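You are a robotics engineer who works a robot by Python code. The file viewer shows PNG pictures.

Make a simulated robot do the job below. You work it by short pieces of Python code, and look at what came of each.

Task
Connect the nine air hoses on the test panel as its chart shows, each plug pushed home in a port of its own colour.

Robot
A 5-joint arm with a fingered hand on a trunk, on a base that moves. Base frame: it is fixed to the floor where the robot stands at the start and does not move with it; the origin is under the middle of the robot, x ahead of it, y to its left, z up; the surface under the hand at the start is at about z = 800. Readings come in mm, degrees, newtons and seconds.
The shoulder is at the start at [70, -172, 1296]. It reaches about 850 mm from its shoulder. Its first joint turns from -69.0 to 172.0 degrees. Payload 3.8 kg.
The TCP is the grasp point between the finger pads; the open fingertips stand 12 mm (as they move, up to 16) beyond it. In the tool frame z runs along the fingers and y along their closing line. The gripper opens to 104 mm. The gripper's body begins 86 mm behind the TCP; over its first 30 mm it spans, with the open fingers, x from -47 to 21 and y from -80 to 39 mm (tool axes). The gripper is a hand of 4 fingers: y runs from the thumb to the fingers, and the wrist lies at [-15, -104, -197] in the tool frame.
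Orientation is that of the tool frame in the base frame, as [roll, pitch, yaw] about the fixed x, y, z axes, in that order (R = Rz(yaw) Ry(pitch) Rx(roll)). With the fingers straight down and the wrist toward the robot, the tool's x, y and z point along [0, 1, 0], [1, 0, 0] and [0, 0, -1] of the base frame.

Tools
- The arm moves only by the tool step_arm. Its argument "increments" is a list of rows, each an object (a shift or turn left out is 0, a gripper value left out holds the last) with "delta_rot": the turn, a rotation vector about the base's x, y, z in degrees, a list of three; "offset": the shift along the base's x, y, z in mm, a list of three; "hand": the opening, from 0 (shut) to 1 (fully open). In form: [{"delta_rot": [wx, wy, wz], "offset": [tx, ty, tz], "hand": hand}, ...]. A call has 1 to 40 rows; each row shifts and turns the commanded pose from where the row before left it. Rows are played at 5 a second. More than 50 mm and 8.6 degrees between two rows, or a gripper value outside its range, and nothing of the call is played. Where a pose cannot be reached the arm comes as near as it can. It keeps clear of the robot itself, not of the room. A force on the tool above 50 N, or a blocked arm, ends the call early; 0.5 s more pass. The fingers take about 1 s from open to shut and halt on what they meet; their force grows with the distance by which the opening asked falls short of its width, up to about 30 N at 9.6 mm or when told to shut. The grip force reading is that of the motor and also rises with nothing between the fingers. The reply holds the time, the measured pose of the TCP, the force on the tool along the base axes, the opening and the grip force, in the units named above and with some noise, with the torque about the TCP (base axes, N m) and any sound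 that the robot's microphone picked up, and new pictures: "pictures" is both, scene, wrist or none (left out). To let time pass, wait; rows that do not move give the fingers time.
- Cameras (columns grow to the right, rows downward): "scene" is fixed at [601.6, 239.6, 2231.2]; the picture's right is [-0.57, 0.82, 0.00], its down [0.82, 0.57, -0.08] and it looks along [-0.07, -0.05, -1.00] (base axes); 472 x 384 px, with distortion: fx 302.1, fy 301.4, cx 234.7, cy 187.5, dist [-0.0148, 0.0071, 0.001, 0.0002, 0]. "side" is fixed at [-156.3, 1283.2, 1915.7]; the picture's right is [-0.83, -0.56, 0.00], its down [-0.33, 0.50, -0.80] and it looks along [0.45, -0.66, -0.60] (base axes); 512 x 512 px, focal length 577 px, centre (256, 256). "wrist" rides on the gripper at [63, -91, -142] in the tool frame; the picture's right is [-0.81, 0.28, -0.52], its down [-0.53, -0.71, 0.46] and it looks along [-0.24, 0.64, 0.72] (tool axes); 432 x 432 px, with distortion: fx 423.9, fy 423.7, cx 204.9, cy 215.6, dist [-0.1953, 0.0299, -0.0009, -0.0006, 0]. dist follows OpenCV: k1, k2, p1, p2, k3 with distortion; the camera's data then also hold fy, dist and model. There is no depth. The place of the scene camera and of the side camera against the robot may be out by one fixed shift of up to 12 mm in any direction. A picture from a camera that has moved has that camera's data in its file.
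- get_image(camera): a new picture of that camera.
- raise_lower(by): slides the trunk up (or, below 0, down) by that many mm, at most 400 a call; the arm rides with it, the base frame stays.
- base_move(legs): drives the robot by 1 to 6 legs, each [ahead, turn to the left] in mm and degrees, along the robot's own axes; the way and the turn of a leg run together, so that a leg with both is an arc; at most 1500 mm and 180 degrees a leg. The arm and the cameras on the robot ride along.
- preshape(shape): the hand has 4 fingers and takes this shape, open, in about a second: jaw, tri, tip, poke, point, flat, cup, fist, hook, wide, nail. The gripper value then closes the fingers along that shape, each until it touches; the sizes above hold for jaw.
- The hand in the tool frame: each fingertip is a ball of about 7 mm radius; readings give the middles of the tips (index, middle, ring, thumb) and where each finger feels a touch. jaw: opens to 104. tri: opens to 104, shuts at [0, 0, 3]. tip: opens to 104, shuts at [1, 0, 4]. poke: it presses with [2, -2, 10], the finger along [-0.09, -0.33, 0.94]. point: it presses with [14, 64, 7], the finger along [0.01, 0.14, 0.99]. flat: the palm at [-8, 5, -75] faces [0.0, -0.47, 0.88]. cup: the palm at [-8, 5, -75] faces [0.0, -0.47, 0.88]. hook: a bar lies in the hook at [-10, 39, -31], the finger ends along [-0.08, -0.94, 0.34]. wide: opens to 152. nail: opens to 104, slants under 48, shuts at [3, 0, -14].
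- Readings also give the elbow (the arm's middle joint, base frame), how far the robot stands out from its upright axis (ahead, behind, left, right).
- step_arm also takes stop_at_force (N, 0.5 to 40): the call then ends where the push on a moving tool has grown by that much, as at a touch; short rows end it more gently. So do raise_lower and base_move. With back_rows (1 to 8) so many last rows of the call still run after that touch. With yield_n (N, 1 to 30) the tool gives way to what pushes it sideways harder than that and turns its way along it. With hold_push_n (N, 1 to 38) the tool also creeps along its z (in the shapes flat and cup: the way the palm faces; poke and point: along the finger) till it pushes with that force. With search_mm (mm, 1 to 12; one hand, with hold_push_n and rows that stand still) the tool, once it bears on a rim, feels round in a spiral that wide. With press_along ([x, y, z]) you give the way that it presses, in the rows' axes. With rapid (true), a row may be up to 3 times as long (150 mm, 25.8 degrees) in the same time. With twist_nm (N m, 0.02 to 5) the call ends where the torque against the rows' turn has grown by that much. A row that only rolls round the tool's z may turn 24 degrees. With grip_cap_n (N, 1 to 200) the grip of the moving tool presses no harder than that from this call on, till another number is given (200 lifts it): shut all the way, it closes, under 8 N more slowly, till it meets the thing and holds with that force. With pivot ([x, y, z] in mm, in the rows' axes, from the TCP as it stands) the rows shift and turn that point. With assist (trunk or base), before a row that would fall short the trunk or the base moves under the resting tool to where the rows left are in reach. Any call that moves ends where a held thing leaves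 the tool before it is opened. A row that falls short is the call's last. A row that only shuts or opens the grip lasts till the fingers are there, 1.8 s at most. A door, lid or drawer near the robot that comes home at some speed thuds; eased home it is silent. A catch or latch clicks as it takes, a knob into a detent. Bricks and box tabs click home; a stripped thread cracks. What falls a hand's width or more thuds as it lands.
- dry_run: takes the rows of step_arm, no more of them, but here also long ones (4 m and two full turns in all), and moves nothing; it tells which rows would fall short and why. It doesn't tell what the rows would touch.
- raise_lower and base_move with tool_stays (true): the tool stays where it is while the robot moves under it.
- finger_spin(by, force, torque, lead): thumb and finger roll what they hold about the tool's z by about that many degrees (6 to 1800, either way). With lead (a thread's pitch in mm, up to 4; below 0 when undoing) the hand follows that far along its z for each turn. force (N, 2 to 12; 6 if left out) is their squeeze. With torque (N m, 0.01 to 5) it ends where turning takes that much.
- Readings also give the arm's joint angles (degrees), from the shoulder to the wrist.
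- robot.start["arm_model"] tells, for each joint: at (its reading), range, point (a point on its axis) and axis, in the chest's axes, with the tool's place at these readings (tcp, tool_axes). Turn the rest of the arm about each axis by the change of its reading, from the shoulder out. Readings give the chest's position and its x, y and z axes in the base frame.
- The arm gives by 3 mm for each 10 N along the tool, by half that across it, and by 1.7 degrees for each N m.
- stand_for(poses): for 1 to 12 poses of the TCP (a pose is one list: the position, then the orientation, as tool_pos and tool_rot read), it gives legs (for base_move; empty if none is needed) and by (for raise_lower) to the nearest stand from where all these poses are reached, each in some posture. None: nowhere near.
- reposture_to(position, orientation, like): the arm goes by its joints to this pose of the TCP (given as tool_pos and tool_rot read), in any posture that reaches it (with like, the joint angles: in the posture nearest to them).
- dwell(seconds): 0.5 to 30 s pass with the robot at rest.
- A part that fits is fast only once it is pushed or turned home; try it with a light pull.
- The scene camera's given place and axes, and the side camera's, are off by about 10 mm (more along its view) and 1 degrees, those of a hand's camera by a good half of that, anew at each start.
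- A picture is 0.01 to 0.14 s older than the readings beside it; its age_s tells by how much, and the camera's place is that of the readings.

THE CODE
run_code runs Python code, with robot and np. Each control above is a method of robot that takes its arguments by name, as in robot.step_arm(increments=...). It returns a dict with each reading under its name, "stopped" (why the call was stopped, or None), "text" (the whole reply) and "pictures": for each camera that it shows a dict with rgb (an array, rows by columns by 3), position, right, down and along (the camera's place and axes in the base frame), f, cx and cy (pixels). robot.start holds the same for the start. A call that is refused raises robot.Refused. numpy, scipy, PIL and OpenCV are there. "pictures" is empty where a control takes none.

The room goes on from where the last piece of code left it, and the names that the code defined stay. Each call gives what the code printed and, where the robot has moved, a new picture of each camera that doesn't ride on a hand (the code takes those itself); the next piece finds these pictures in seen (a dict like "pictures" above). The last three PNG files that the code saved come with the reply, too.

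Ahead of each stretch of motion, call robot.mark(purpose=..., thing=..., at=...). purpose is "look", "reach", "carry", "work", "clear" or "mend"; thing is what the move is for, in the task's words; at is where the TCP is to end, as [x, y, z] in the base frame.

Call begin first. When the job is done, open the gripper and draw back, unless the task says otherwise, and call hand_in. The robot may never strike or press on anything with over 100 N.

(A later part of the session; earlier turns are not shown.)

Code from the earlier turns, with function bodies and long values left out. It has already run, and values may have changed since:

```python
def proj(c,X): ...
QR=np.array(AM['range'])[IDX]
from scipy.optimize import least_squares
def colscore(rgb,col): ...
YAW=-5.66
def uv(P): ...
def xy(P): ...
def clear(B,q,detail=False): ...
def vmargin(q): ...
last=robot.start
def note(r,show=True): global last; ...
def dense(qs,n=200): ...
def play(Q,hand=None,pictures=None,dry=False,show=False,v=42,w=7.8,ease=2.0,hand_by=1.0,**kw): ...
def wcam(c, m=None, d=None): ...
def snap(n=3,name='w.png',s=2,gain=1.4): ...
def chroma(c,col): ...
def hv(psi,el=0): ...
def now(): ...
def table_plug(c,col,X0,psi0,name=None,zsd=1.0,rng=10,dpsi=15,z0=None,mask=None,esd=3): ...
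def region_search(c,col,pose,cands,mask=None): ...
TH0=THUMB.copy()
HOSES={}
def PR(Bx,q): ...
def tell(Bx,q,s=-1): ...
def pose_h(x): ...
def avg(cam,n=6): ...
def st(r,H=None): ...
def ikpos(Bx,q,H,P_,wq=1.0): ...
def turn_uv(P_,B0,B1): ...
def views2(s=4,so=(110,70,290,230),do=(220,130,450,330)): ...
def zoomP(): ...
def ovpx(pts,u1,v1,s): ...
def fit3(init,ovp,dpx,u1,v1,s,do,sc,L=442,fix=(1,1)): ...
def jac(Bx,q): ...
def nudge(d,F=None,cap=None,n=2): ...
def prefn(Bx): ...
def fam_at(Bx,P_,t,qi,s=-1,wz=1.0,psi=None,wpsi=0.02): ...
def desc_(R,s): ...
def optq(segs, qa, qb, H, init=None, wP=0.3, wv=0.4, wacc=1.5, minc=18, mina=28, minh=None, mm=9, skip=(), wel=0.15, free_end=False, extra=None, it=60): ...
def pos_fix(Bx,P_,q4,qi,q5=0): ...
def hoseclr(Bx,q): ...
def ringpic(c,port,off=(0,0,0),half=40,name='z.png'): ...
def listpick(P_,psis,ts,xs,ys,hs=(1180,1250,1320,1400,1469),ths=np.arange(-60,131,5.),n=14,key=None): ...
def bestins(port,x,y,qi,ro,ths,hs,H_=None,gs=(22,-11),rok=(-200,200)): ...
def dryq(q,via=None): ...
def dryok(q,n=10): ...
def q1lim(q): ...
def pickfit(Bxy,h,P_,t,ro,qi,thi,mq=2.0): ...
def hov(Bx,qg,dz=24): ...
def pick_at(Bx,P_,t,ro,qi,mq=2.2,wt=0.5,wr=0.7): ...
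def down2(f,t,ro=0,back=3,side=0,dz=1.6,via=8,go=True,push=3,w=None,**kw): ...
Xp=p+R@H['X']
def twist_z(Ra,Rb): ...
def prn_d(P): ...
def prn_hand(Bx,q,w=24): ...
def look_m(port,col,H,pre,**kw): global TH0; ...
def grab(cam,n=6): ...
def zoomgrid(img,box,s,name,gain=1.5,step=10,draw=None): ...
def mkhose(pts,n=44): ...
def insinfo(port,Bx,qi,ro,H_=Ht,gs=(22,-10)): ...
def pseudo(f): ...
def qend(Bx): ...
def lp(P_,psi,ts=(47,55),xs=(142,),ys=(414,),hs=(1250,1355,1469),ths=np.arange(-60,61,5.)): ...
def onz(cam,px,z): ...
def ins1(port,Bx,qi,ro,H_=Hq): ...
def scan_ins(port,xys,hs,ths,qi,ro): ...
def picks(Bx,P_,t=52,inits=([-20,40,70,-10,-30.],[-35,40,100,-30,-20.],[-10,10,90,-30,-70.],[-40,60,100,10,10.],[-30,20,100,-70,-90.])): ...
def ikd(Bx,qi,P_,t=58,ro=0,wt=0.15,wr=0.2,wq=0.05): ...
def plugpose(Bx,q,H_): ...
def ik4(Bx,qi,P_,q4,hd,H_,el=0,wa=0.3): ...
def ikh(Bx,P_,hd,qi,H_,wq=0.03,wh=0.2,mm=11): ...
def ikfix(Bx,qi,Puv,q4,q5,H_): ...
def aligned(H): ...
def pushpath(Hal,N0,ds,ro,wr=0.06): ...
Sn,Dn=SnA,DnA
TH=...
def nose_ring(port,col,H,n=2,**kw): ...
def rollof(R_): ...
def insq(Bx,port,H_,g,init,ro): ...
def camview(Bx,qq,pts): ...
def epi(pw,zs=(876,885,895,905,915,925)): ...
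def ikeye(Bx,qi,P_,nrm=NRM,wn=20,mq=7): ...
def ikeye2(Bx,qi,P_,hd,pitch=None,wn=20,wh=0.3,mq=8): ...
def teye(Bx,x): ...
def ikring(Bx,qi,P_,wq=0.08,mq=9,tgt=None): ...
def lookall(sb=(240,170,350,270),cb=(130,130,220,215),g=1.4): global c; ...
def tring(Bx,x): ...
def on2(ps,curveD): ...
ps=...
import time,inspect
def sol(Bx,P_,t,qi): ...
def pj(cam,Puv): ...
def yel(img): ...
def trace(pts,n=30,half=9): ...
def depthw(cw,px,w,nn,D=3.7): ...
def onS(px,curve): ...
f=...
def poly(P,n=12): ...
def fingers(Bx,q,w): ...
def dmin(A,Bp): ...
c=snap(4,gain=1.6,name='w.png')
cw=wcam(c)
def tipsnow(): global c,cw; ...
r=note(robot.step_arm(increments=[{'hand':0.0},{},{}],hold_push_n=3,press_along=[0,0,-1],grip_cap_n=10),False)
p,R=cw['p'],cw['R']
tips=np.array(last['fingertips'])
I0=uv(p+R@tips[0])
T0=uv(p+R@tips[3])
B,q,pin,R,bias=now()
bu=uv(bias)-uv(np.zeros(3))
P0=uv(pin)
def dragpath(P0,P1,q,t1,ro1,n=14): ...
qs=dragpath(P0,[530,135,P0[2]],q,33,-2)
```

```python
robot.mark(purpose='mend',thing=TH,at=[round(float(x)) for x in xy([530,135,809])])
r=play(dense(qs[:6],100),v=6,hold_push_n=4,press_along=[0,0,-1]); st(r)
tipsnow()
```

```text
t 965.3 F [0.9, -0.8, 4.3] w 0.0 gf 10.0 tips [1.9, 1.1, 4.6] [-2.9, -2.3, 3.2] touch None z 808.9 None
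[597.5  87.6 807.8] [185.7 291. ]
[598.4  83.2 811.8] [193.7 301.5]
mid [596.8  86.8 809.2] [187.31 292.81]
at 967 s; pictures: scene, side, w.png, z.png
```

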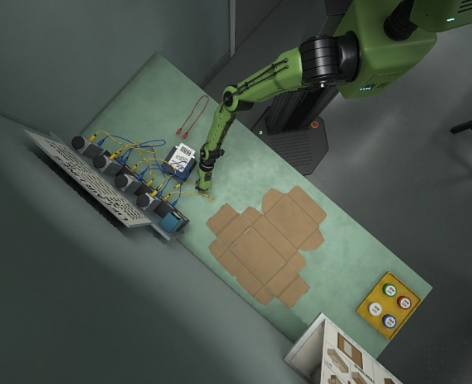

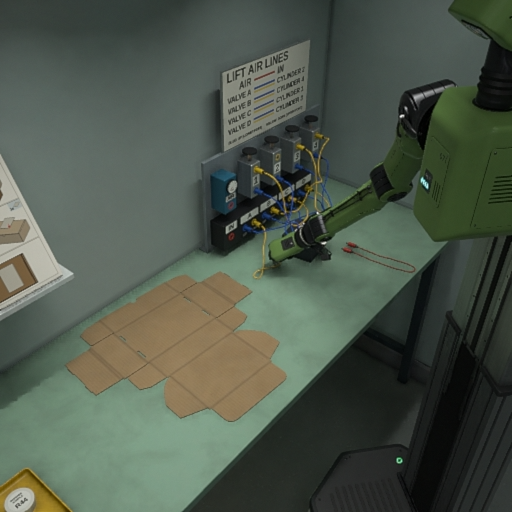

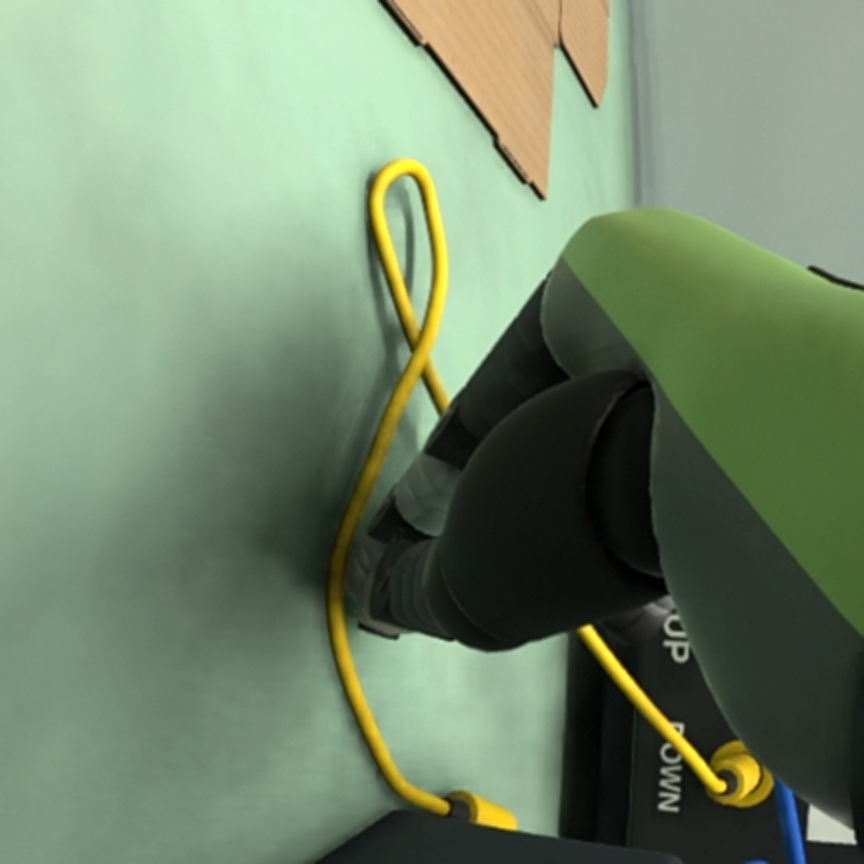

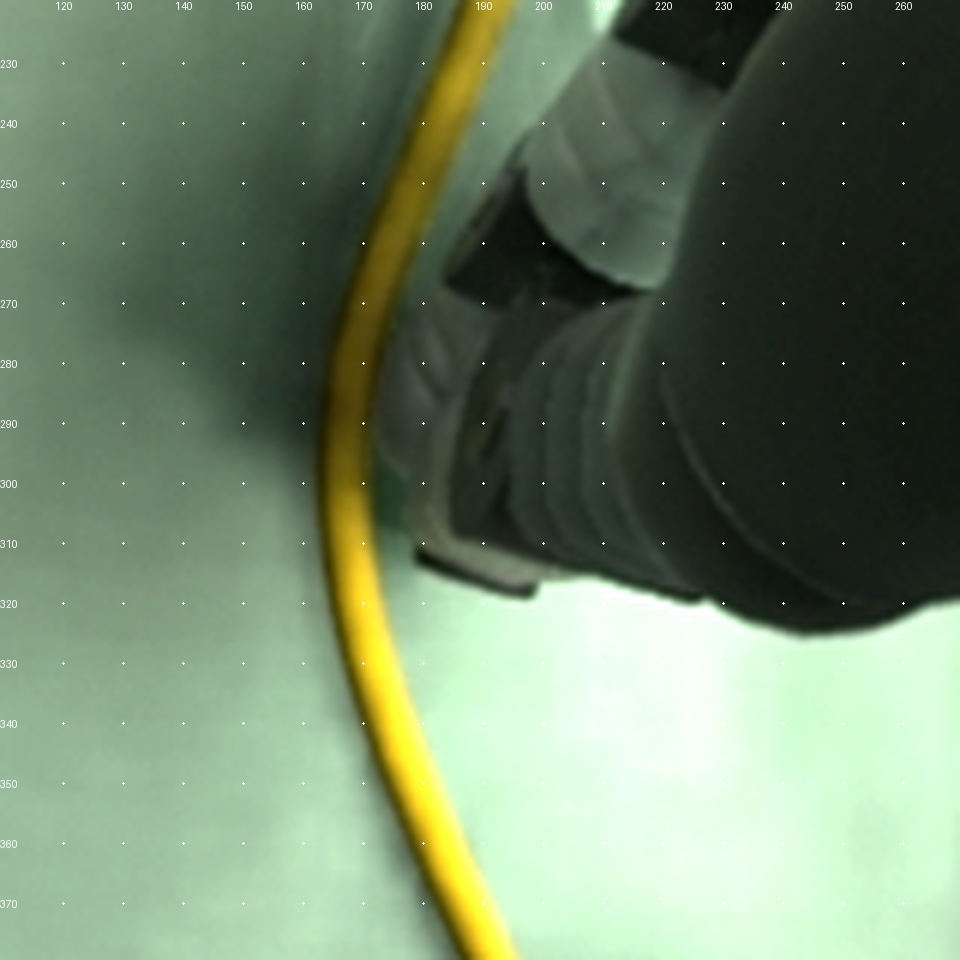

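```python
for px in [(201,83),(214,95),(220,130),(211,175),(197,210),(181,245),(169,285),(171,330),(183,362),(198,390),(212,400),(225,403),(243,408)]: print(px,[onz(cw,px,z).round(0) for z in (802,807,812)])
for px in [(188,100),(196,140),(209,175),(221,203),(292,315),(325,355),(360,392)]: print('leg',px,[onz(cw,px,z).round(0) for z in (803,812,825,850)])
Sn['rgb']=avg('scene',8)['rgb']; Dn['rgb']=avg('side',8)['rgb']
zoomgrid(Sn['rgb'],(160,165,225,215),14,'sc.png',gain=1.4,step=5)
zoomgrid(Dn['rgb'],(240,215,310,290),12,'sd.png',gain=1.6,step=5)
```

```text
(201, 83) [array([608., 195., 802.]), array([600., 190., 807.]), array([592., 185., 812.])]
(214, 95) [array([623., 195., 802.]), array([614., 190., 807.]), array([605., 185., 812.])]
(220, 130) [array([632., 178., 802.]), array([623., 173., 807.]), array([613., 169., 812.])]
(211, 175) [array([625., 149., 802.]), array([616., 146., 807.]), array([607., 143., 812.])]
(197, 210) [array([612., 128., 802.]), array([604., 126., 807.]), array([596., 124., 812.])]
(181, 245) [array([600., 109., 802.]), array([592., 108., 807.]), array([585., 107., 812.])]
(169, 285) [array([592.,  90., 802.]), array([585.,  90., 807.]), array([578.,  90., 812.])]
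(171, 330) [array([597.,  70., 802.]), array([589.,  71., 807.]), array([581.,  71., 812.])]
(183, 362) [array([608.,  54., 802.]), array([600.,  56., 807.]), array([592.,  57., 812.])]
(198, 390) [array([624.,  38., 802.]), array([616.,  40., 807.]), array([607.,  43., 812.])]
(212, 400) [array([640.,  30., 802.]), array([631.,  33., 807.]), array([621.,  35., 812.])]
(225, 403) [array([656.,  25., 802.]), array([646.,  28., 807.]), array([636.,  31., 812.])]
(243, 408) [array([682.,  17., 802.]), array([671.,  20., 807.]), array([659.,  23., 812.])]
leg (188, 100) [array([595., 180., 803.]), array([582., 172., 812.]), array([562., 160., 825.]), array([524., 139., 850.])]
leg (196, 140) [array([605., 162., 803.]), array([591., 156., 812.]), array([570., 147., 825.]), array([530., 129., 850.])]
leg (209, 175) [array([621., 148., 803.]), array([605., 143., 812.]), array([582., 135., 825.]), array([538., 121., 850.])]
leg (221, 203) [array([636., 136., 803.]), array([619., 132., 812.]), array([594., 126., 825.]), array([547., 115., 850.])]
leg (292, 315) [array([769.,  73., 803.]), array([740.,  74., 812.]), array([699.,  76., 825.]), array([621.,  79., 850.])]
leg (325, 355) [array([890.,  28., 803.]), array([851.,  33., 812.]), array([795.,  40., 825.]), array([688.,  54., 850.])]
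leg (360, 392) [array([1153.,  -62.,  803.]), array([1092.,  -50.,  812.]), array([1004.,  -31.,  825.]), array([834.,   4., 850.])]
at 975 s; pictures: sc.png, sd.png
```

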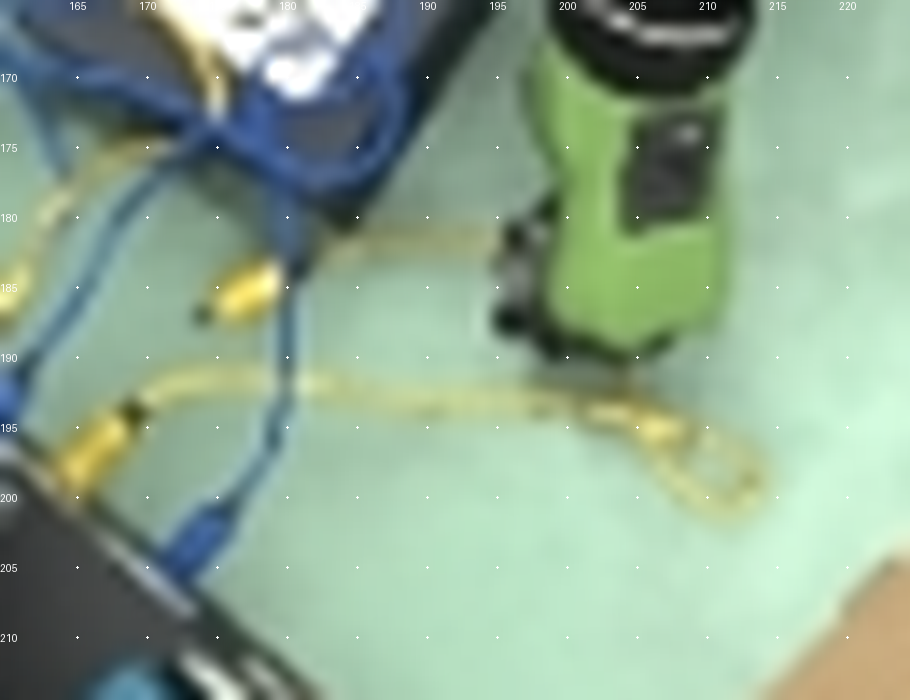

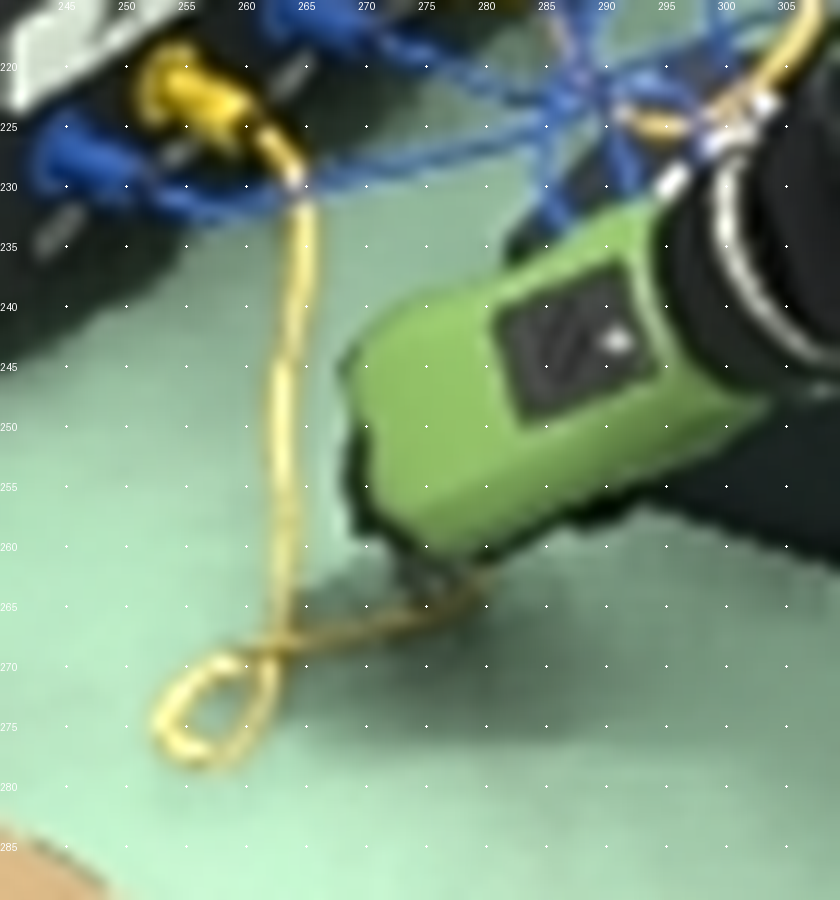

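```python
HOSES.pop('y4',None)
B,q,pin,R,bias=now(); P0=uv(pin); print(P0,desc_(R,-1))
qs=dragpath(P0,[545,117,P0[2]],q,33,-2,n=7)
print(tell(B,qs[-1]))
r=play(dense(qs,100),v=7,hold_push_n=2.5,press_along=[0,0,-1]); st(r)
tipsnow()
```

```text
[597.63  85.98 809.51] [np.float64(-39.13151140508239), np.float64(34.463264183199655), np.float64(-2.6173109448503173)]
[545. 117. 810.] q [-23.  35.  57.   6.  -2.] hd/t/roll [-30.2  33.   -2. ] {'table_hand': 22, 'printer_hand': 51} [1, 104, 71]
t 979.6 F [1.2, -1.1, 3.8] w 0.0 gf 10.0 tips [1.8, 1.4, 3.6] [-2.9, -2.3, 3.2] touch None z 809.8 None
[543.6 119.7 809.3] [187.1 289.8]
[545.5 114.9 812.3] [193.7 301.5]
mid [543.3 118.3 809.7] [187.31 292.81]
at 981 s; pictures: scene, side, w.png, z.png
```

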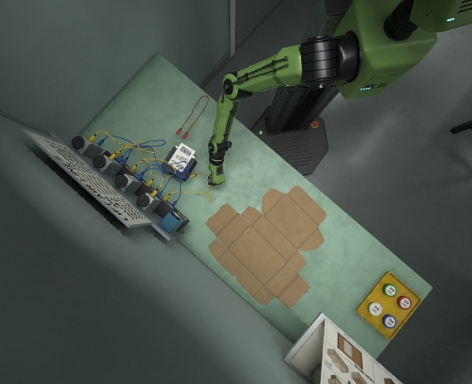

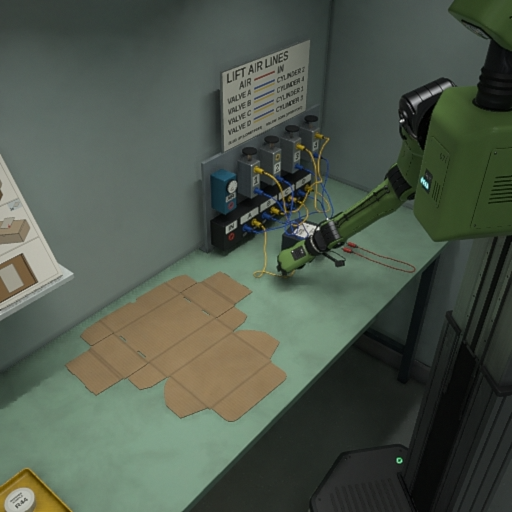

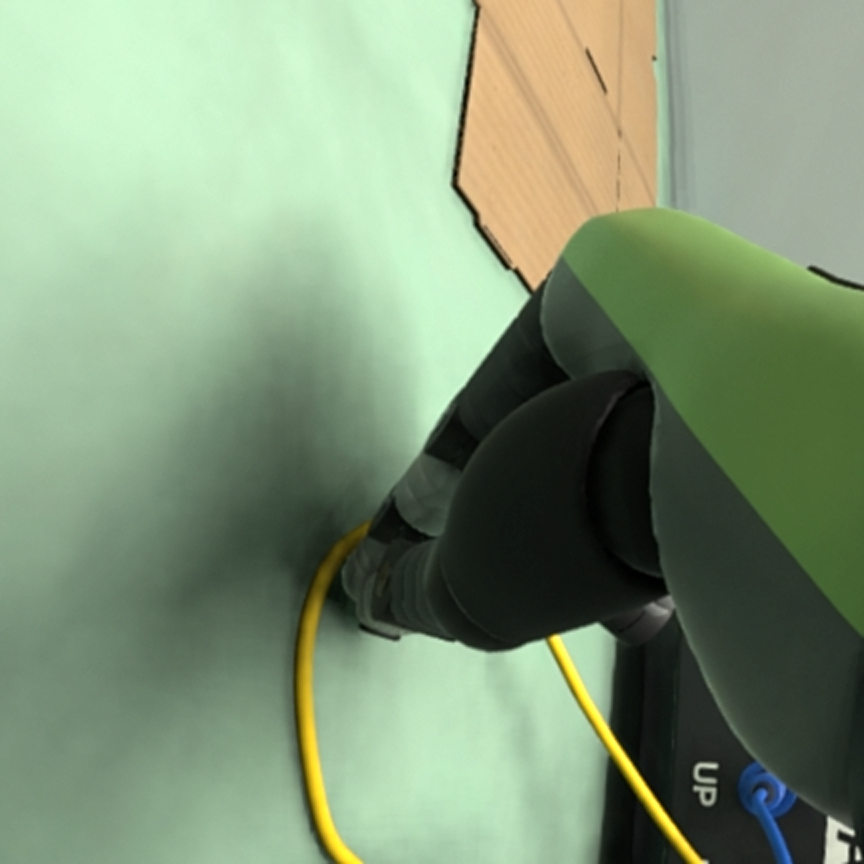

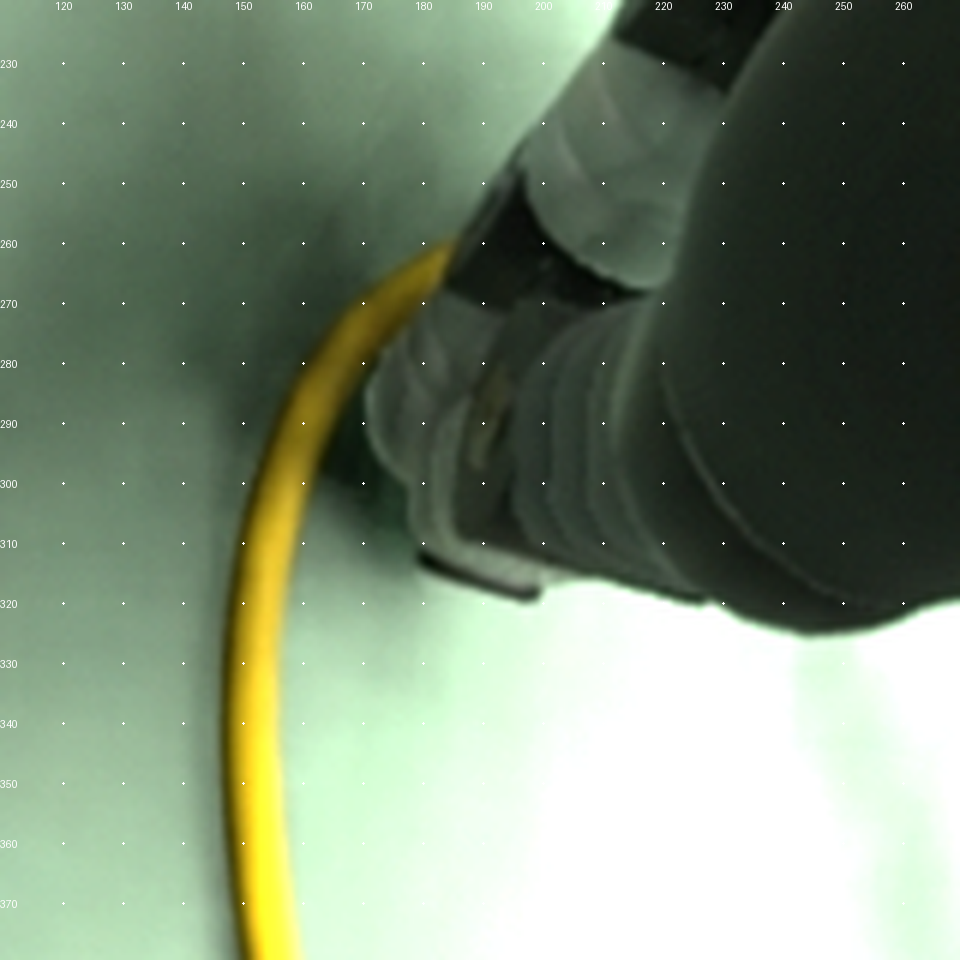

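```python
for px in [(184,262),(166,280),(155,310),(152,350),(157,390),(165,418),(175,431)]: print(px,[onz(cw,px,z).round(0) for z in (802,807)])
Sn['rgb']=avg('scene',4)['rgb']; Dn['rgb']=avg('side',4)['rgb']
zoomgrid(Sn['rgb'],(165,155,235,215),13,'sc.png',gain=1.5,step=5)
zoomgrid(Dn['rgb'],(240,215,320,290),11,'sd.png',gain=1.6,step=5)
```

```text
(184, 262) [array([549., 134., 802.]), array([542., 132., 807.])]
(166, 280) [array([537., 123., 802.]), array([530., 121., 807.])]
(155, 310) [array([532., 108., 802.]), array([525., 108., 807.])]
(152, 350) [array([534.,  92., 802.]), array([527.,  92., 807.])]
(157, 390) [array([541.,  75., 802.]), array([534.,  76., 807.])]
(165, 418) [array([550.,  62., 802.]), array([542.,  64., 807.])]
(175, 431) [array([559.,  56., 802.]), array([552.,  57., 807.])]
at 986 s; pictures: sc.png, sd.png
```

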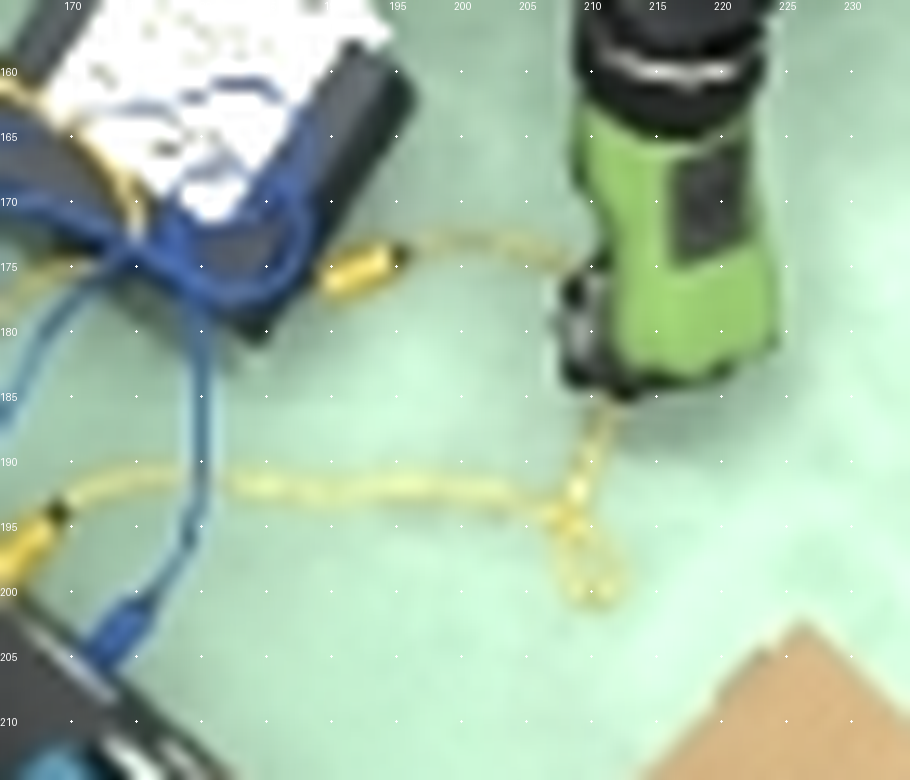

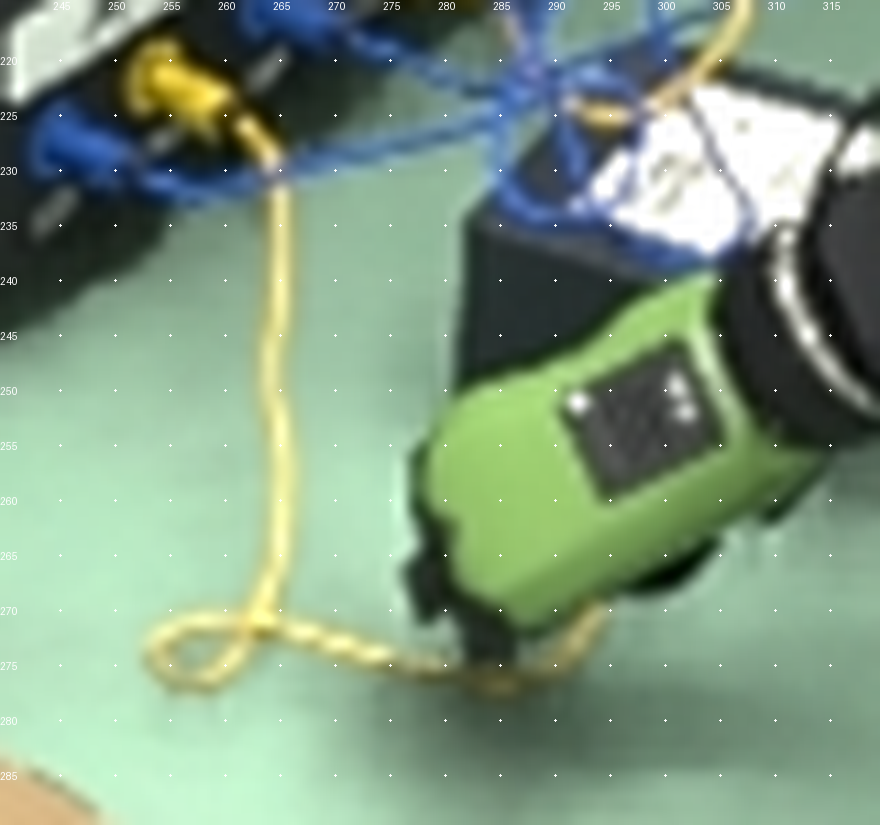

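```python
B,q,pin,R,bias=now()
print('plug',[onz(Sn,px,807).round(0) for px in [(189,176.6),(192,175.3),(195,174.2)]],'cross',onz(Sn,(208.5,194),810).round(0),'corners',onz(Sn,(184.3,181),800).round(0),onz(Sn,(196.3,162),800).round(0))
def pick_h(Bx,P_,hd,ro,qi):
    def res_(x):
        p,R=PR(Bx,x); d=desc_(R,-1); return np.r_[(uv(p)-P_)*3,((d[0]-YAW-hd+180)%360-180)*.5,(d[2]-ro)*.7,np.maximum(0,q1lim(x)+2.2-x[1])*10,np.maximum(0,7-np.minimum(x-QR[:,0],QR[:,1]-x))*5]
    return least_squares(res_,qi).x
print(YAW)
for h in (1480,1400,1330):
    Bx=B.copy(); Bx[3]=h
    for P_ in ([585,50,808.5],):
        qi=q.copy()
        for hd in (-30,-45,-60,-75,-90,-105,-120,-135):
            qi=pick_h(Bx,np.array(P_),hd,0,qi); d=desc_(PR(Bx,qi)[1],-1)
            print(h,P_[:2],hd,qi.round(0),np.round(d,0),prn_hand(Bx,qi,22),clear(Bx,qi,True),'vm %.0f'%vmargin(qi[None])[0])
```

```text
plug [array([596.,  31., 807.]), array([582.,  38., 807.]), array([569.,  45., 807.])] cross [597. 155. 810.] corners [626.  28. 800.] [521.  10. 800.]
-5.643347199045062
1480 [585, 50] -30 [-15.  37.  35.  20.   0.] [-36.  35.   0.] [(-3, 9), (27, 9), (10, 9)] {'table_hand': 21, 'printer_hand': -15, 'label_hand': 26} vm 33
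1480 [585, 50] -45 [-16.  38.  43.   6.  17.] [-51.  27.  -0.] [(4, 19), (36, 9), (20, 9)] {'table_hand': 23, 'printer_hand': -6, 'label_hand': 35} vm 41
1480 [585, 50] -60 [-16.  39.  46.  -5.  32.] [-66.  21.  -0.] [(8, 14), (43, 9), (27, 9)] {'table_hand': 25, 'printer_hand': 1, 'label_hand': 43} vm 44
1480 [585, 50] -75 [-15.  39.  48. -13.  46.] [-81.  15.   0.] [(-1, 15), (49, 9), (34, 9)] {'table_hand': 26, 'printer_hand': -3, 'label_hand': 50} vm 46
1480 [585, 50] -90 [-14.  38.  48. -21.  60.] [-96.  10.   0.] [(-11, 15), (54, 9), (39, 9)] {'table_hand': 27, 'printer_hand': -12, 'label_hand': 55} vm 46
1480 [585, 50] -105 [-13.  38.  49. -28.  74.] [-111.    6.    0.] [(-19, 15), (59, 3), (44, 9)] {'table_hand': 28, 'printer_hand': -21, 'label_hand': 60} vm 47
1480 [585, 50] -120 [-13.  38.  49. -31.  90.] [-126.   -2.   -0.] [(-25, 15), (46, 1), (44, 1)] {'table_hand': 28, 'printer_hand': -29, 'label_hand': 51} vm 47
1480 [585, 50] -135 [ -7.  36.  46. -45.  97.] [-141.    1.   -0.] [(-22, 15), (47, 5), (44, 1)] {'table_hand': 28, 'printer_hand': -28, 'label_hand': 53} vm 44
1400 [585, 50] -30 [-36.  52.  65.   6.  25.] [-36.  27.   0.] [(-7, 9), (24, 9), (10, 9)] {'table_hand': 24, 'printer_hand': -13, 'label_hand': 25} vm 30
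1400 [585, 50] -45 [-36.  52.  70.  -5.  40.] [-51.  22.   0.] [(1, 9), (32, 9), (18, 9)] {'table_hand': 25, 'printer_hand': -9, 'label_hand': 33} vm 30
1400 [585, 50] -60 [-35.  52.  73. -17.  52.] [-66.  19.   0.] [(6, 14), (41, 9), (26, 9)] {'table_hand': 26, 'printer_hand': -1, 'label_hand': 42} vm 31
1400 [585, 50] -75 [-32.  50.  75. -31.  61.] [-81.  18.  -0.] [(2, 15), (53, 9), (37, 9)] {'table_hand': 26, 'printer_hand': 0, 'label_hand': 53} vm 34
1400 [585, 50] -90 [-26.  47.  76. -47.  65.] [-96.  20.  -0.] [(-3, 15), (67, 9), (51, 9)] {'table_hand': 25, 'printer_hand': -4} vm 40
1400 [585, 50] -105 [-18.  44.  72. -61.  69.] [-111.   23.   -0.] [(-6, 15), (76, 14), (66, 10)] {'table_hand': 24, 'printer_hand': -8} vm 48
1400 [585, 50] -120 [ -9.  41.  65. -72.  72.] [-126.   25.   -0.] [(-8, 15), (75, 14), (68, 14)] {'table_hand': 24, 'printer_hand': -11} vm 43
1400 [585, 50] -135 [  2.  39.  53. -79.  75.] [-141.   27.   -0.] [(-10, 15), (74, 15), (67, 14)] {'table_hand': 23, 'printer_hand': -13} vm 36
1330 [585, 50] -30 [-51.  70.  70.  18.  56.] [-36.  10.   0.] [(-9, 10), (27, 9), (22, 9)] {'table_hand': 27, 'printer_hand': -16, 'label_hand': 31} vm 15
1330 [585, 50] -45 [-52.  71.  71.  15.  73.] [-51.   2.  -0.] [(-7, 10), (27, 9), (22, 9)] {'table_hand': 28, 'printer_hand': -14, 'label_hand': 32} vm 14
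1330 [585, 50] -60 [-50.  69.  69.  15.  89.] [-66.  -8.   0.] [(-13, 14), (25, 9), (21, 9)] {'table_hand': 28, 'printer_hand': -15, 'label_hand': 29} vm 16
1330 [585, 50] -75 [-45.  63.  60.  25. 104.] [-81. -24.   0.] [(-27, 14), (16, 9), (16, 9)] {'table_hand': 23, 'printer_hand': -30, 'printer_arm': 58, 'label_hand': 21, 'label_arm': 57} vm 21
1330 [585, 50] -90 [-29.  52.  35.  50. 116.] [-96. -49.   0.] [(-43, 5), (-25, 8), (-23, 8)] {'table_hand': 3, 'printer_hand': -50, 'printer_arm': 15, 'label_hand': -20, 'label_arm': 5} vm 33
1330 [585, 50] -105 [-12.  45.   9.  67. 122.] [-106.  -64.   -1.] [(-50, 1), (-30, 8), (-23, 2)] {'table_hand': -10, 'table_arm': 34, 'printer_hand': -56, 'printer_arm': 20, 'label_hand': -30, 'label_arm': -5} vm 7
1330 [585, 50] -120 [-12.  44.   9.  67. 126.] [-108.  -66.   -4.] [(-47, 1), (-28, 8), (-23, 2)] {'table_hand': -13, 'table_arm': 33, 'printer_hand': -56, 'printer_arm': 21, 'label_hand': -28, 'label_arm': -4} vm 7
1330 [585, 50] -135 [-12.  44.   9.  67. 130.] [-110.  -68.   -7.] [(-44, 4), (-26, 8), (-21, 2)] {'table_hand': -16, 'table_arm': 31, 'printer_hand': -56, 'printer_arm': 22, 'label_hand': -26, 'label_arm': -3} vm 7
at 986 s; pictures: none, as the robot has not moved
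```

```python
B,q,pin,R,bias=now(); P0=uv(pin)
q1_=pick_h(B,np.array([563,113,P0[2]+0.3]),-33,-2,q)
q2_=pick_h(B,np.array([574,100,822]),-44,-1,q1_)
q3_=pick_h(B,np.array([574,82,836]),-55,0,q2_)
for qq in (q1_,q2_,q3_): print(tell(B,qq),prn_hand(B,qq,20))
robot.mark(purpose='mend',thing=TH,at=[round(float(x)) for x in xy([574,82,836])])
Q=dense([q,q1_,q2_,q3_],120)
r=play(Q,v=11); st(r)
def look3(n=2):
    global c,cw
    c=snap(n,gain=1.6,name='w.png'); cw=wcam(c)
    Sn['rgb']=avg('scene',3)['rgb']; Dn['rgb']=avg('side',3)['rgb']
    zoomgrid(Sn['rgb'],(165,155,235,215),13,'sc.png',gain=1.5,step=5)
    zoomgrid(Dn['rgb'],(240,215,320,290),11,'sd.png',gain=1.6,step=5)
look3()
```

```text
[563. 113. 810.] q [-20.  35.  56.   0.   5.] hd/t/roll [-38.6  30.3  -2. ] {'table_hand': 23, 'printer_hand': 50} [1, 100, 63] [(64, 9), (92, 9), (74, 9)]
[574. 100. 822.] q [-21.  38.  59.  -7.  19.] hd/t/roll [-49.6  25.5  -1. ] {'table_hand': 37, 'printer_hand': 45} [13, 107, 48] [(56, 19), (84, 9), (68, 9)]
[574.  82. 836.] q [-24.  41.  63. -12.  34.] hd/t/roll [-60.6  20.2  -0. ] {'table_hand': 53, 'printer_hand': 31} [28, 118, 34] [(40, 19), (74, 9), (59, 9)]
t 988.9 F [0.1, -0.1, 0.6] w 0.0 gf 10.1 tips [1.5, 0.5, 3.2] [-5.7, -4.5, 2.9] touch None z 834.8 None
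at 990 s; pictures: scene, side, w.png, sc.png, sd.png
```

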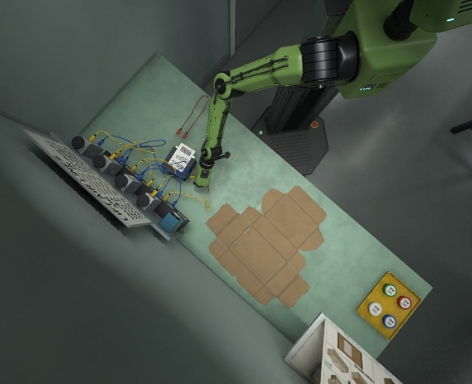

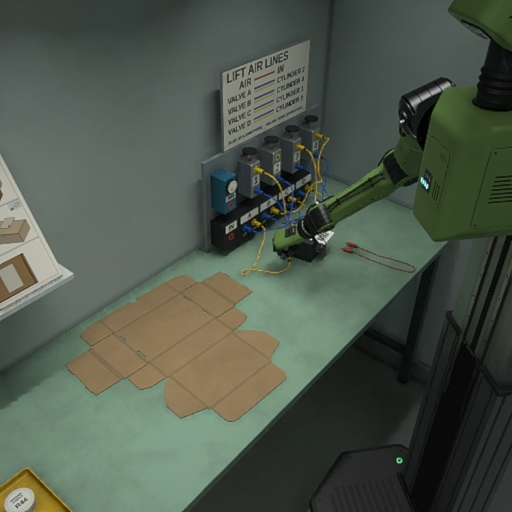

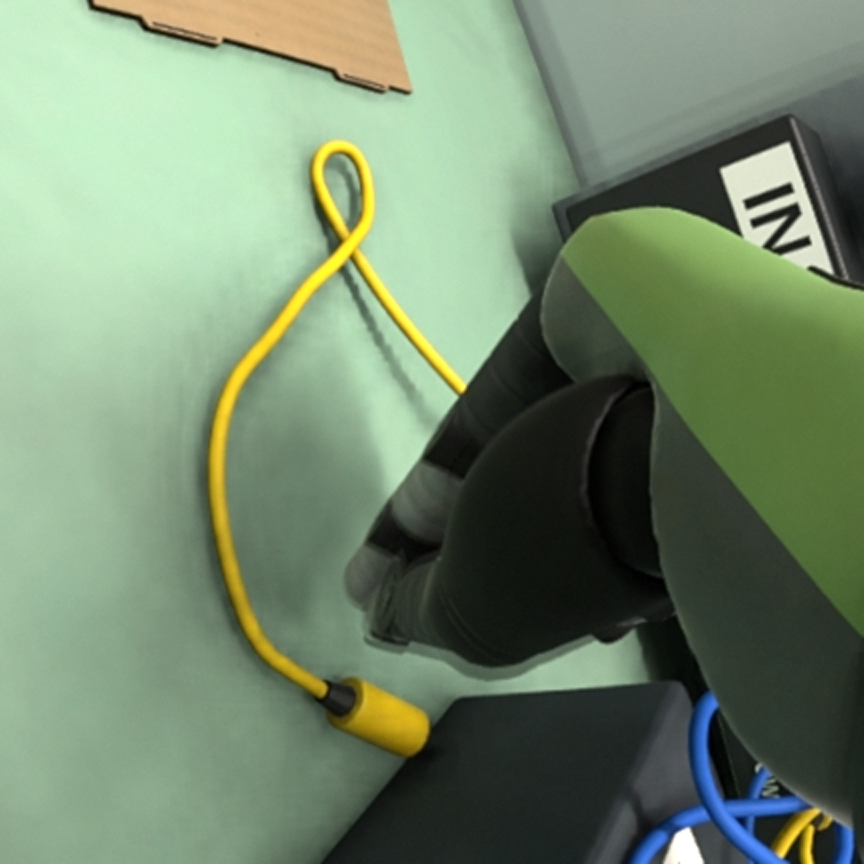

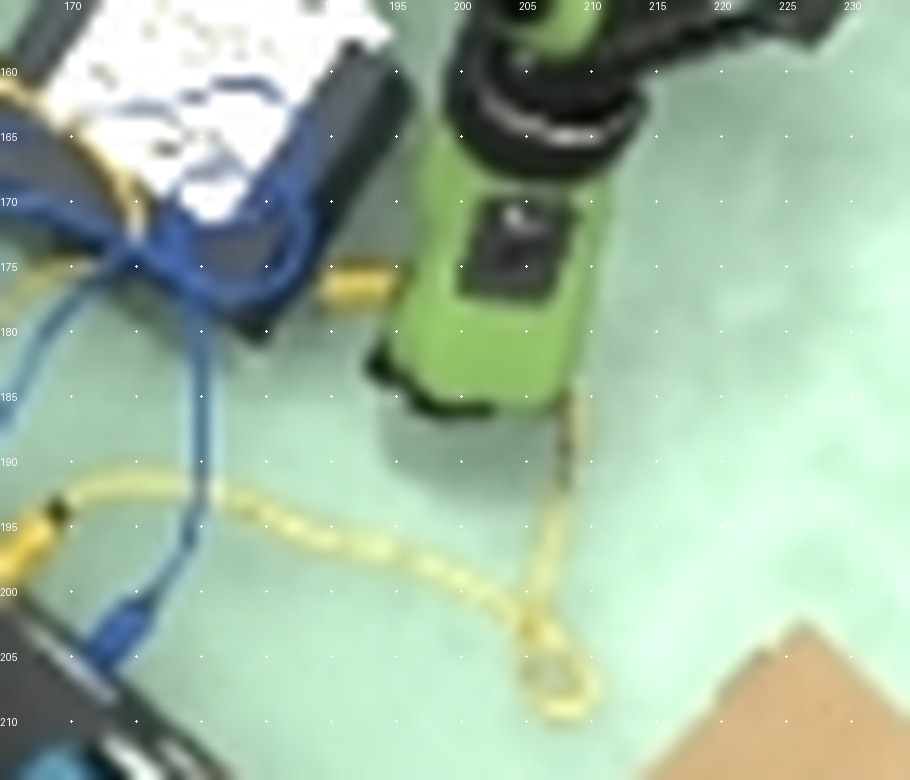

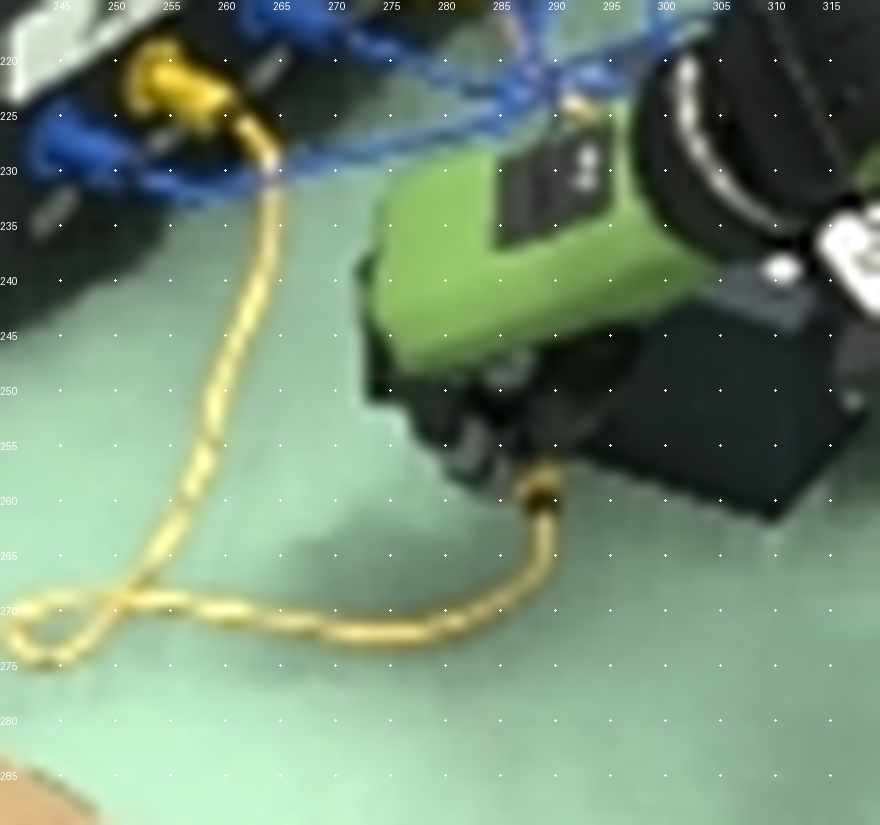

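```python
print('rear',onz(cw,(171,350),807).round(1),'front',onz(cw,(208,368),807).round(1),'boot',onz(cw,(168,348),807).round(1),onz(cw,(163,345),807).round(1))
for px in [(228,350),(196,389),(164,430)]: print('face',onz(cw,px,800.5).round(1))
for px in [(150,338),(131,324),(117,295),(109,250),(112,205),(135,168),(170,130),(184,100),(168,74)]: print(px,[onz(cw,px,z).round(0) for z in (802,807,812)])
c=snap(3,gain=1.6,name='w.png'); cw=wcam(c)
f=table_plug(c,'y',xy([585,45,807]),-50+YAW,'h1.png',mask=TH0+[-6,22],esd=3,rng=10,dpsi=15)
print({k:(np.round(v,2) if isinstance(v,(np.ndarray,float)) else type(v)) for k,v in f.items()}); print(uv(f['X']))
```

```text
rear [575.7  54.5 807. ] front [596.9  33.1 807. ] boot [574.2  56.3 807. ] [571.7  59.1 807. ]
face [625.7  30.  800.5]
face [589.2  24.3 800.5]
face [558.6  18.3 800.5]
(150, 338) [array([570.,  64., 802.]), array([565.,  66., 807.]), array([561.,  68., 812.])]
(131, 324) [array([561.,  75., 802.]), array([557.,  77., 807.]), array([553.,  78., 812.])]
(117, 295) [array([559.,  91., 802.]), array([555.,  92., 807.]), array([551.,  93., 812.])]
(109, 250) [array([563., 112., 802.]), array([559., 112., 807.]), array([555., 112., 812.])]
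(112, 205) [array([574., 133., 802.]), array([570., 132., 807.]), array([565., 132., 812.])]
(135, 168) [array([598., 149., 802.]), array([593., 148., 807.]), array([588., 147., 812.])]
(170, 130) [array([637., 168., 802.]), array([631., 167., 807.]), array([625., 165., 812.])]
(184, 100) [array([662., 188., 802.]), array([655., 186., 807.]), array([647., 184., 812.])]
(168, 74) [array([654., 207., 802.]), array([647., 204., 807.]), array([640., 201., 812.])]
Traceback (most recent call last):
  File "code729", line 5, in <module>
    f=table_plug(c,'y',xy([585,45,807]),-50+YAW,'h1.png',mask=TH0+[-6,22],esd=3,rng=10,dpsi=15)
TypeError: 'NoneType' object is not subscriptable
at 990 s; pictures: w.png
```

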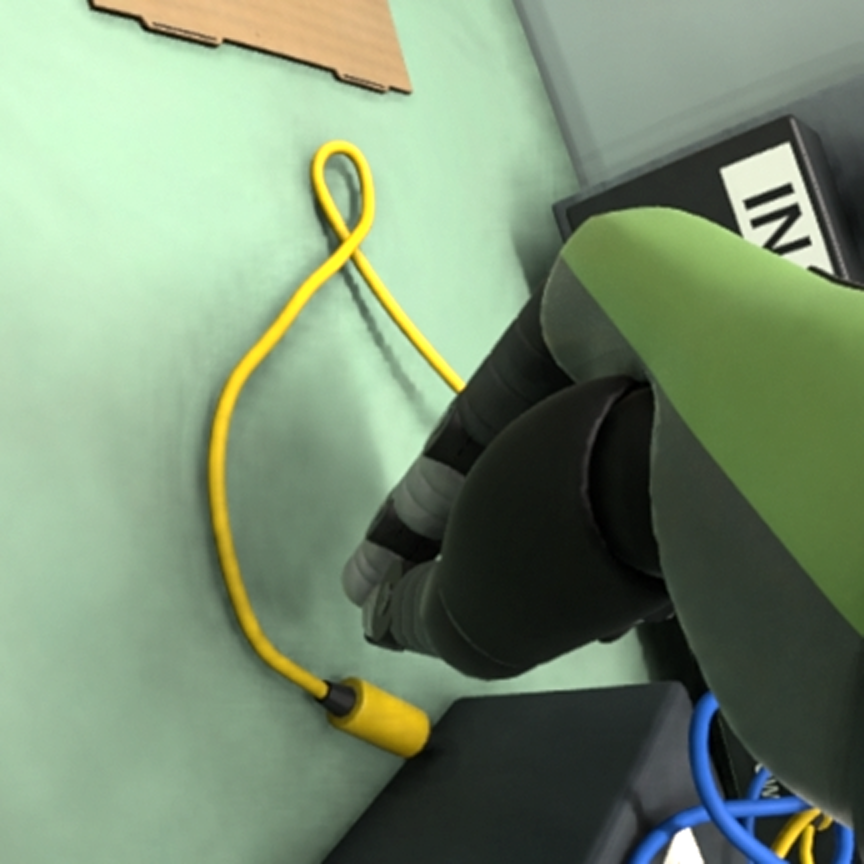

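```python
f=table_plug(c,'yellow',xy([586,44,807]),-46+YAW,'h1.png',mask=TH0+[-6,22],esd=3,rng=10,dpsi=15)
print(uv(f['X']).round(1),f['x'].round(1))
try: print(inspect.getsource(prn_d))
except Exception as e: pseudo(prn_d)
for px in [(337,341),(345,346),(320,380),(303,425)]: print('top',px,onz(cw,px,874).round(1),onz(cw,px,870).round(1))
B,q,pin,R,bias=now()
Xp=uv(f['X']); ps=f['x'][3]-YAW
for al in (4,7):
    P_=np.r_[Xp[:2]-al*hv(ps)[:2],808.5]
    for hd in (-50,-56,-62,-68):
        for ro in (0,-3):
            qi=pick_h(B,P_,hd,ro,q); d=desc_(PR(B,qi)[1],-1)
            print(al,P_.round(0),hd,qi.round(0),np.round(d,0),prn_hand(B,qi,19),clear(B,qi,True))
```

```text
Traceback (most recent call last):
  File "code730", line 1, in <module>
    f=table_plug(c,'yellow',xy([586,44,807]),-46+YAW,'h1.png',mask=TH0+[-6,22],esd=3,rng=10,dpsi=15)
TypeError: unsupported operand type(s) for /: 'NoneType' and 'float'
at 990 s; pictures: none, as the robot has not moved
```

```python
pseudo(table_plug)
import traceback
try: f=table_plug(c,'yellow',xy([586,44,807]),-46+YAW,'h1.png',mask=TH0+[-6,22],esd=3,rng=10,dpsi=15)
except Exception: print(traceback.format_exc())
print(TH0, type(c.get('rings')), c.get('pl'))
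```

```text
-- table_plug
wcam c ()1 =>w z0 jif_not_none ZP jump_forward z0 =>z0 <code object <lambda>  make_functio =>pose np arange rng unary_negati rng 0.1 + 2.5 ()3 =>g
region_search w, col pose, g get_iter i j k swap build_list swap get_iter for_iter =>i, g get_iter get_iter for_iter =>j np arange dpsi unary_negati dpsi 1 + 10 ()3 get_iter get_iter for_iter =>k X0 0 subscr i + X0 1 subscr j + z0 psi0 k + 0 build_list list_append jump_backwar end_for jump_backwar end_for jump_backwar end_for swap =>k =>j =>i mask ()5 =>x0
fit2 w, col pose x0 esd z0 zsd build_tuple <code object <lambda>  make_functio set_function mask, name ('name',) ()7 =>f print 'on bench' uv f 'X' subscr ()1 f 'x' subscr 3 None slice 'sd' f 'sd' subscr f 'n' subscr f 'N' subscr round f 'rms' subscr 2 ()2 ()8 f return_value
swap
swap =>k =>j =>i reraise
Traceback (most recent call last):
  File "code731", line 3, in <module>
    try: f=table_plug(c,'yellow',xy([586,44,807]),-46+YAW,'h1.png',mask=TH0+[-6,22],esd=3,rng=10,dpsi=15)
           ~~~~~~~~~~^^^^^^^^^^^^^^^^^^^^^^^^^^^^^^^^^^^^^^^^^^^^^^^^^^^^^^^^^^^^^^^^^^^^^^^^^^^^^^^^^^^^
  File "<string>", line 60, in table_plug
  File "<string>", line 9, in region_search
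  File "<string>", line 31, in chroma
TypeError: unsupported operand type(s) for /: 'NoneType' and 'float'

[[158. 304.]
 [176. 293.]
 [185. 290.]
 [190. 295.]
 [212. 290.]
 [222. 250.]
 [300. 190.]
 [432. 190.]
 [432. 432.]
 [230. 370.]
 [156. 335.]] <class 'dict'> {}
at 990 s; pictures: none, as the robot has not moved
```

```python
pseudo(chroma); pseudo(region_search); print(type(c['rgb']), type(wcam(c)['rgb']))
```

```text
-- chroma
ndi gaussian_filter c 'rgb' subscr astype float ()1 (0.5, 0.5, 0) ()2 =>a colscore a, col ()2 =>s, s a max 2 ()1 12 + / return_value
-- region_search
np clip chroma c, col ()2 0 0.4 ()3 0.16 - =>sc
mask jif_none np zeros sc shape np uint8 ()2 =>m cv2 fillPoly m, mask astype np int32 ()1 build_list 1 ()3 np where m 0 > np clip sc -0.02 0.05 ()3 sc ()3 =>sc
build_list =>vs
cands get_iter extended_arg for_iter =>x
pose x ()1 unpack_seque =>X, a proj c np vstack plug_pts X, a 10 ('n',) ()3 boot_pts X, a 10 ()3 build_list ()1 ()2 =>P hull P None 40 slice ()1 =>Hb hull P 40 None slice ()1 =>Ho np floor P min 0 ()1 ()1 astype int ()1 =>lo np ceil P max 0 ()1 ()1 astype int ()1 1 + =>hi
lo min ()0 0 bool(<) jif_true hi max ()0 432 bool(>) jif_false vs append -1000000000.0 ()1 extended_arg jump_backwar
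np zeros hi 1 subscr lo 1 subscr - hi 0 subscr lo 0 subscr - build_tuple np uint8 ()2 =>m cv2 fillConvexPoly m np round Ho, lo - 8 * ()1 astype np int32 ()1 2 3 ('shift',) ()4 cv2 fillConvexPoly m np round Hb, lo - 8 * ()1 astype np int32 ()1 1 3 ('shift',) ()4
a, X c 'position' subscr - @ 0 bool(>) jif_false cv2 fillConvexPoly m np round Ho, lo - 8 * ()1 astype np int32 ()1 2 3 ('shift',) ()4
sc, lo 1 subscr hi 1 subscr build_slice lo 0 subscr hi 0 subscr build_slice build_tuple subscr =>s vs append s m 1 == subscr sum ()0 0.5 np maximum s m 2 == subscr 0 ()2 sum ()0 * - ()1 extended_arg jump_backwar
end_for
np array cands int np argmax vs ()1 ()1 subscr float ()2 return_value
<class 'numpy.ndarray'> <class 'numpy.ndarray'>
at 990 s; pictures: none, as the robot has not moved
```

```python
pseudo(colscore)
col='Y' if colscore(np.ones((2,2,3)),'Y') is not None else None
print(col,[ (k,colscore(np.ones((2,2,3)),k) is not None) for k in ('y','Y','yellow','yel','r','red','b','blue')])
```

```text
-- colscore
rgb astype float ()1 =>a, a (Ellipsis, 0) subscr a (Ellipsis, 1) subscr a (Ellipsis, 2) subscr =>b, g =>r
col 'r' bool(==) jif_false r np maximum g, b ()2 - return_value
col 'b' bool(==) jif_false b np maximum r, g ()2 - return_value
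col 'y' bool(==) jif_false np minimum r, g ()2 b - 0.6 np maximum g, r - 0 ()2 * 2 * - return_value return_const
None [('y', True), ('Y', False), ('yellow', False), ('yel', False), ('r', True), ('red', False), ('b', True), ('blue', False)]
at 990 s; pictures: none, as the robot has not moved
```

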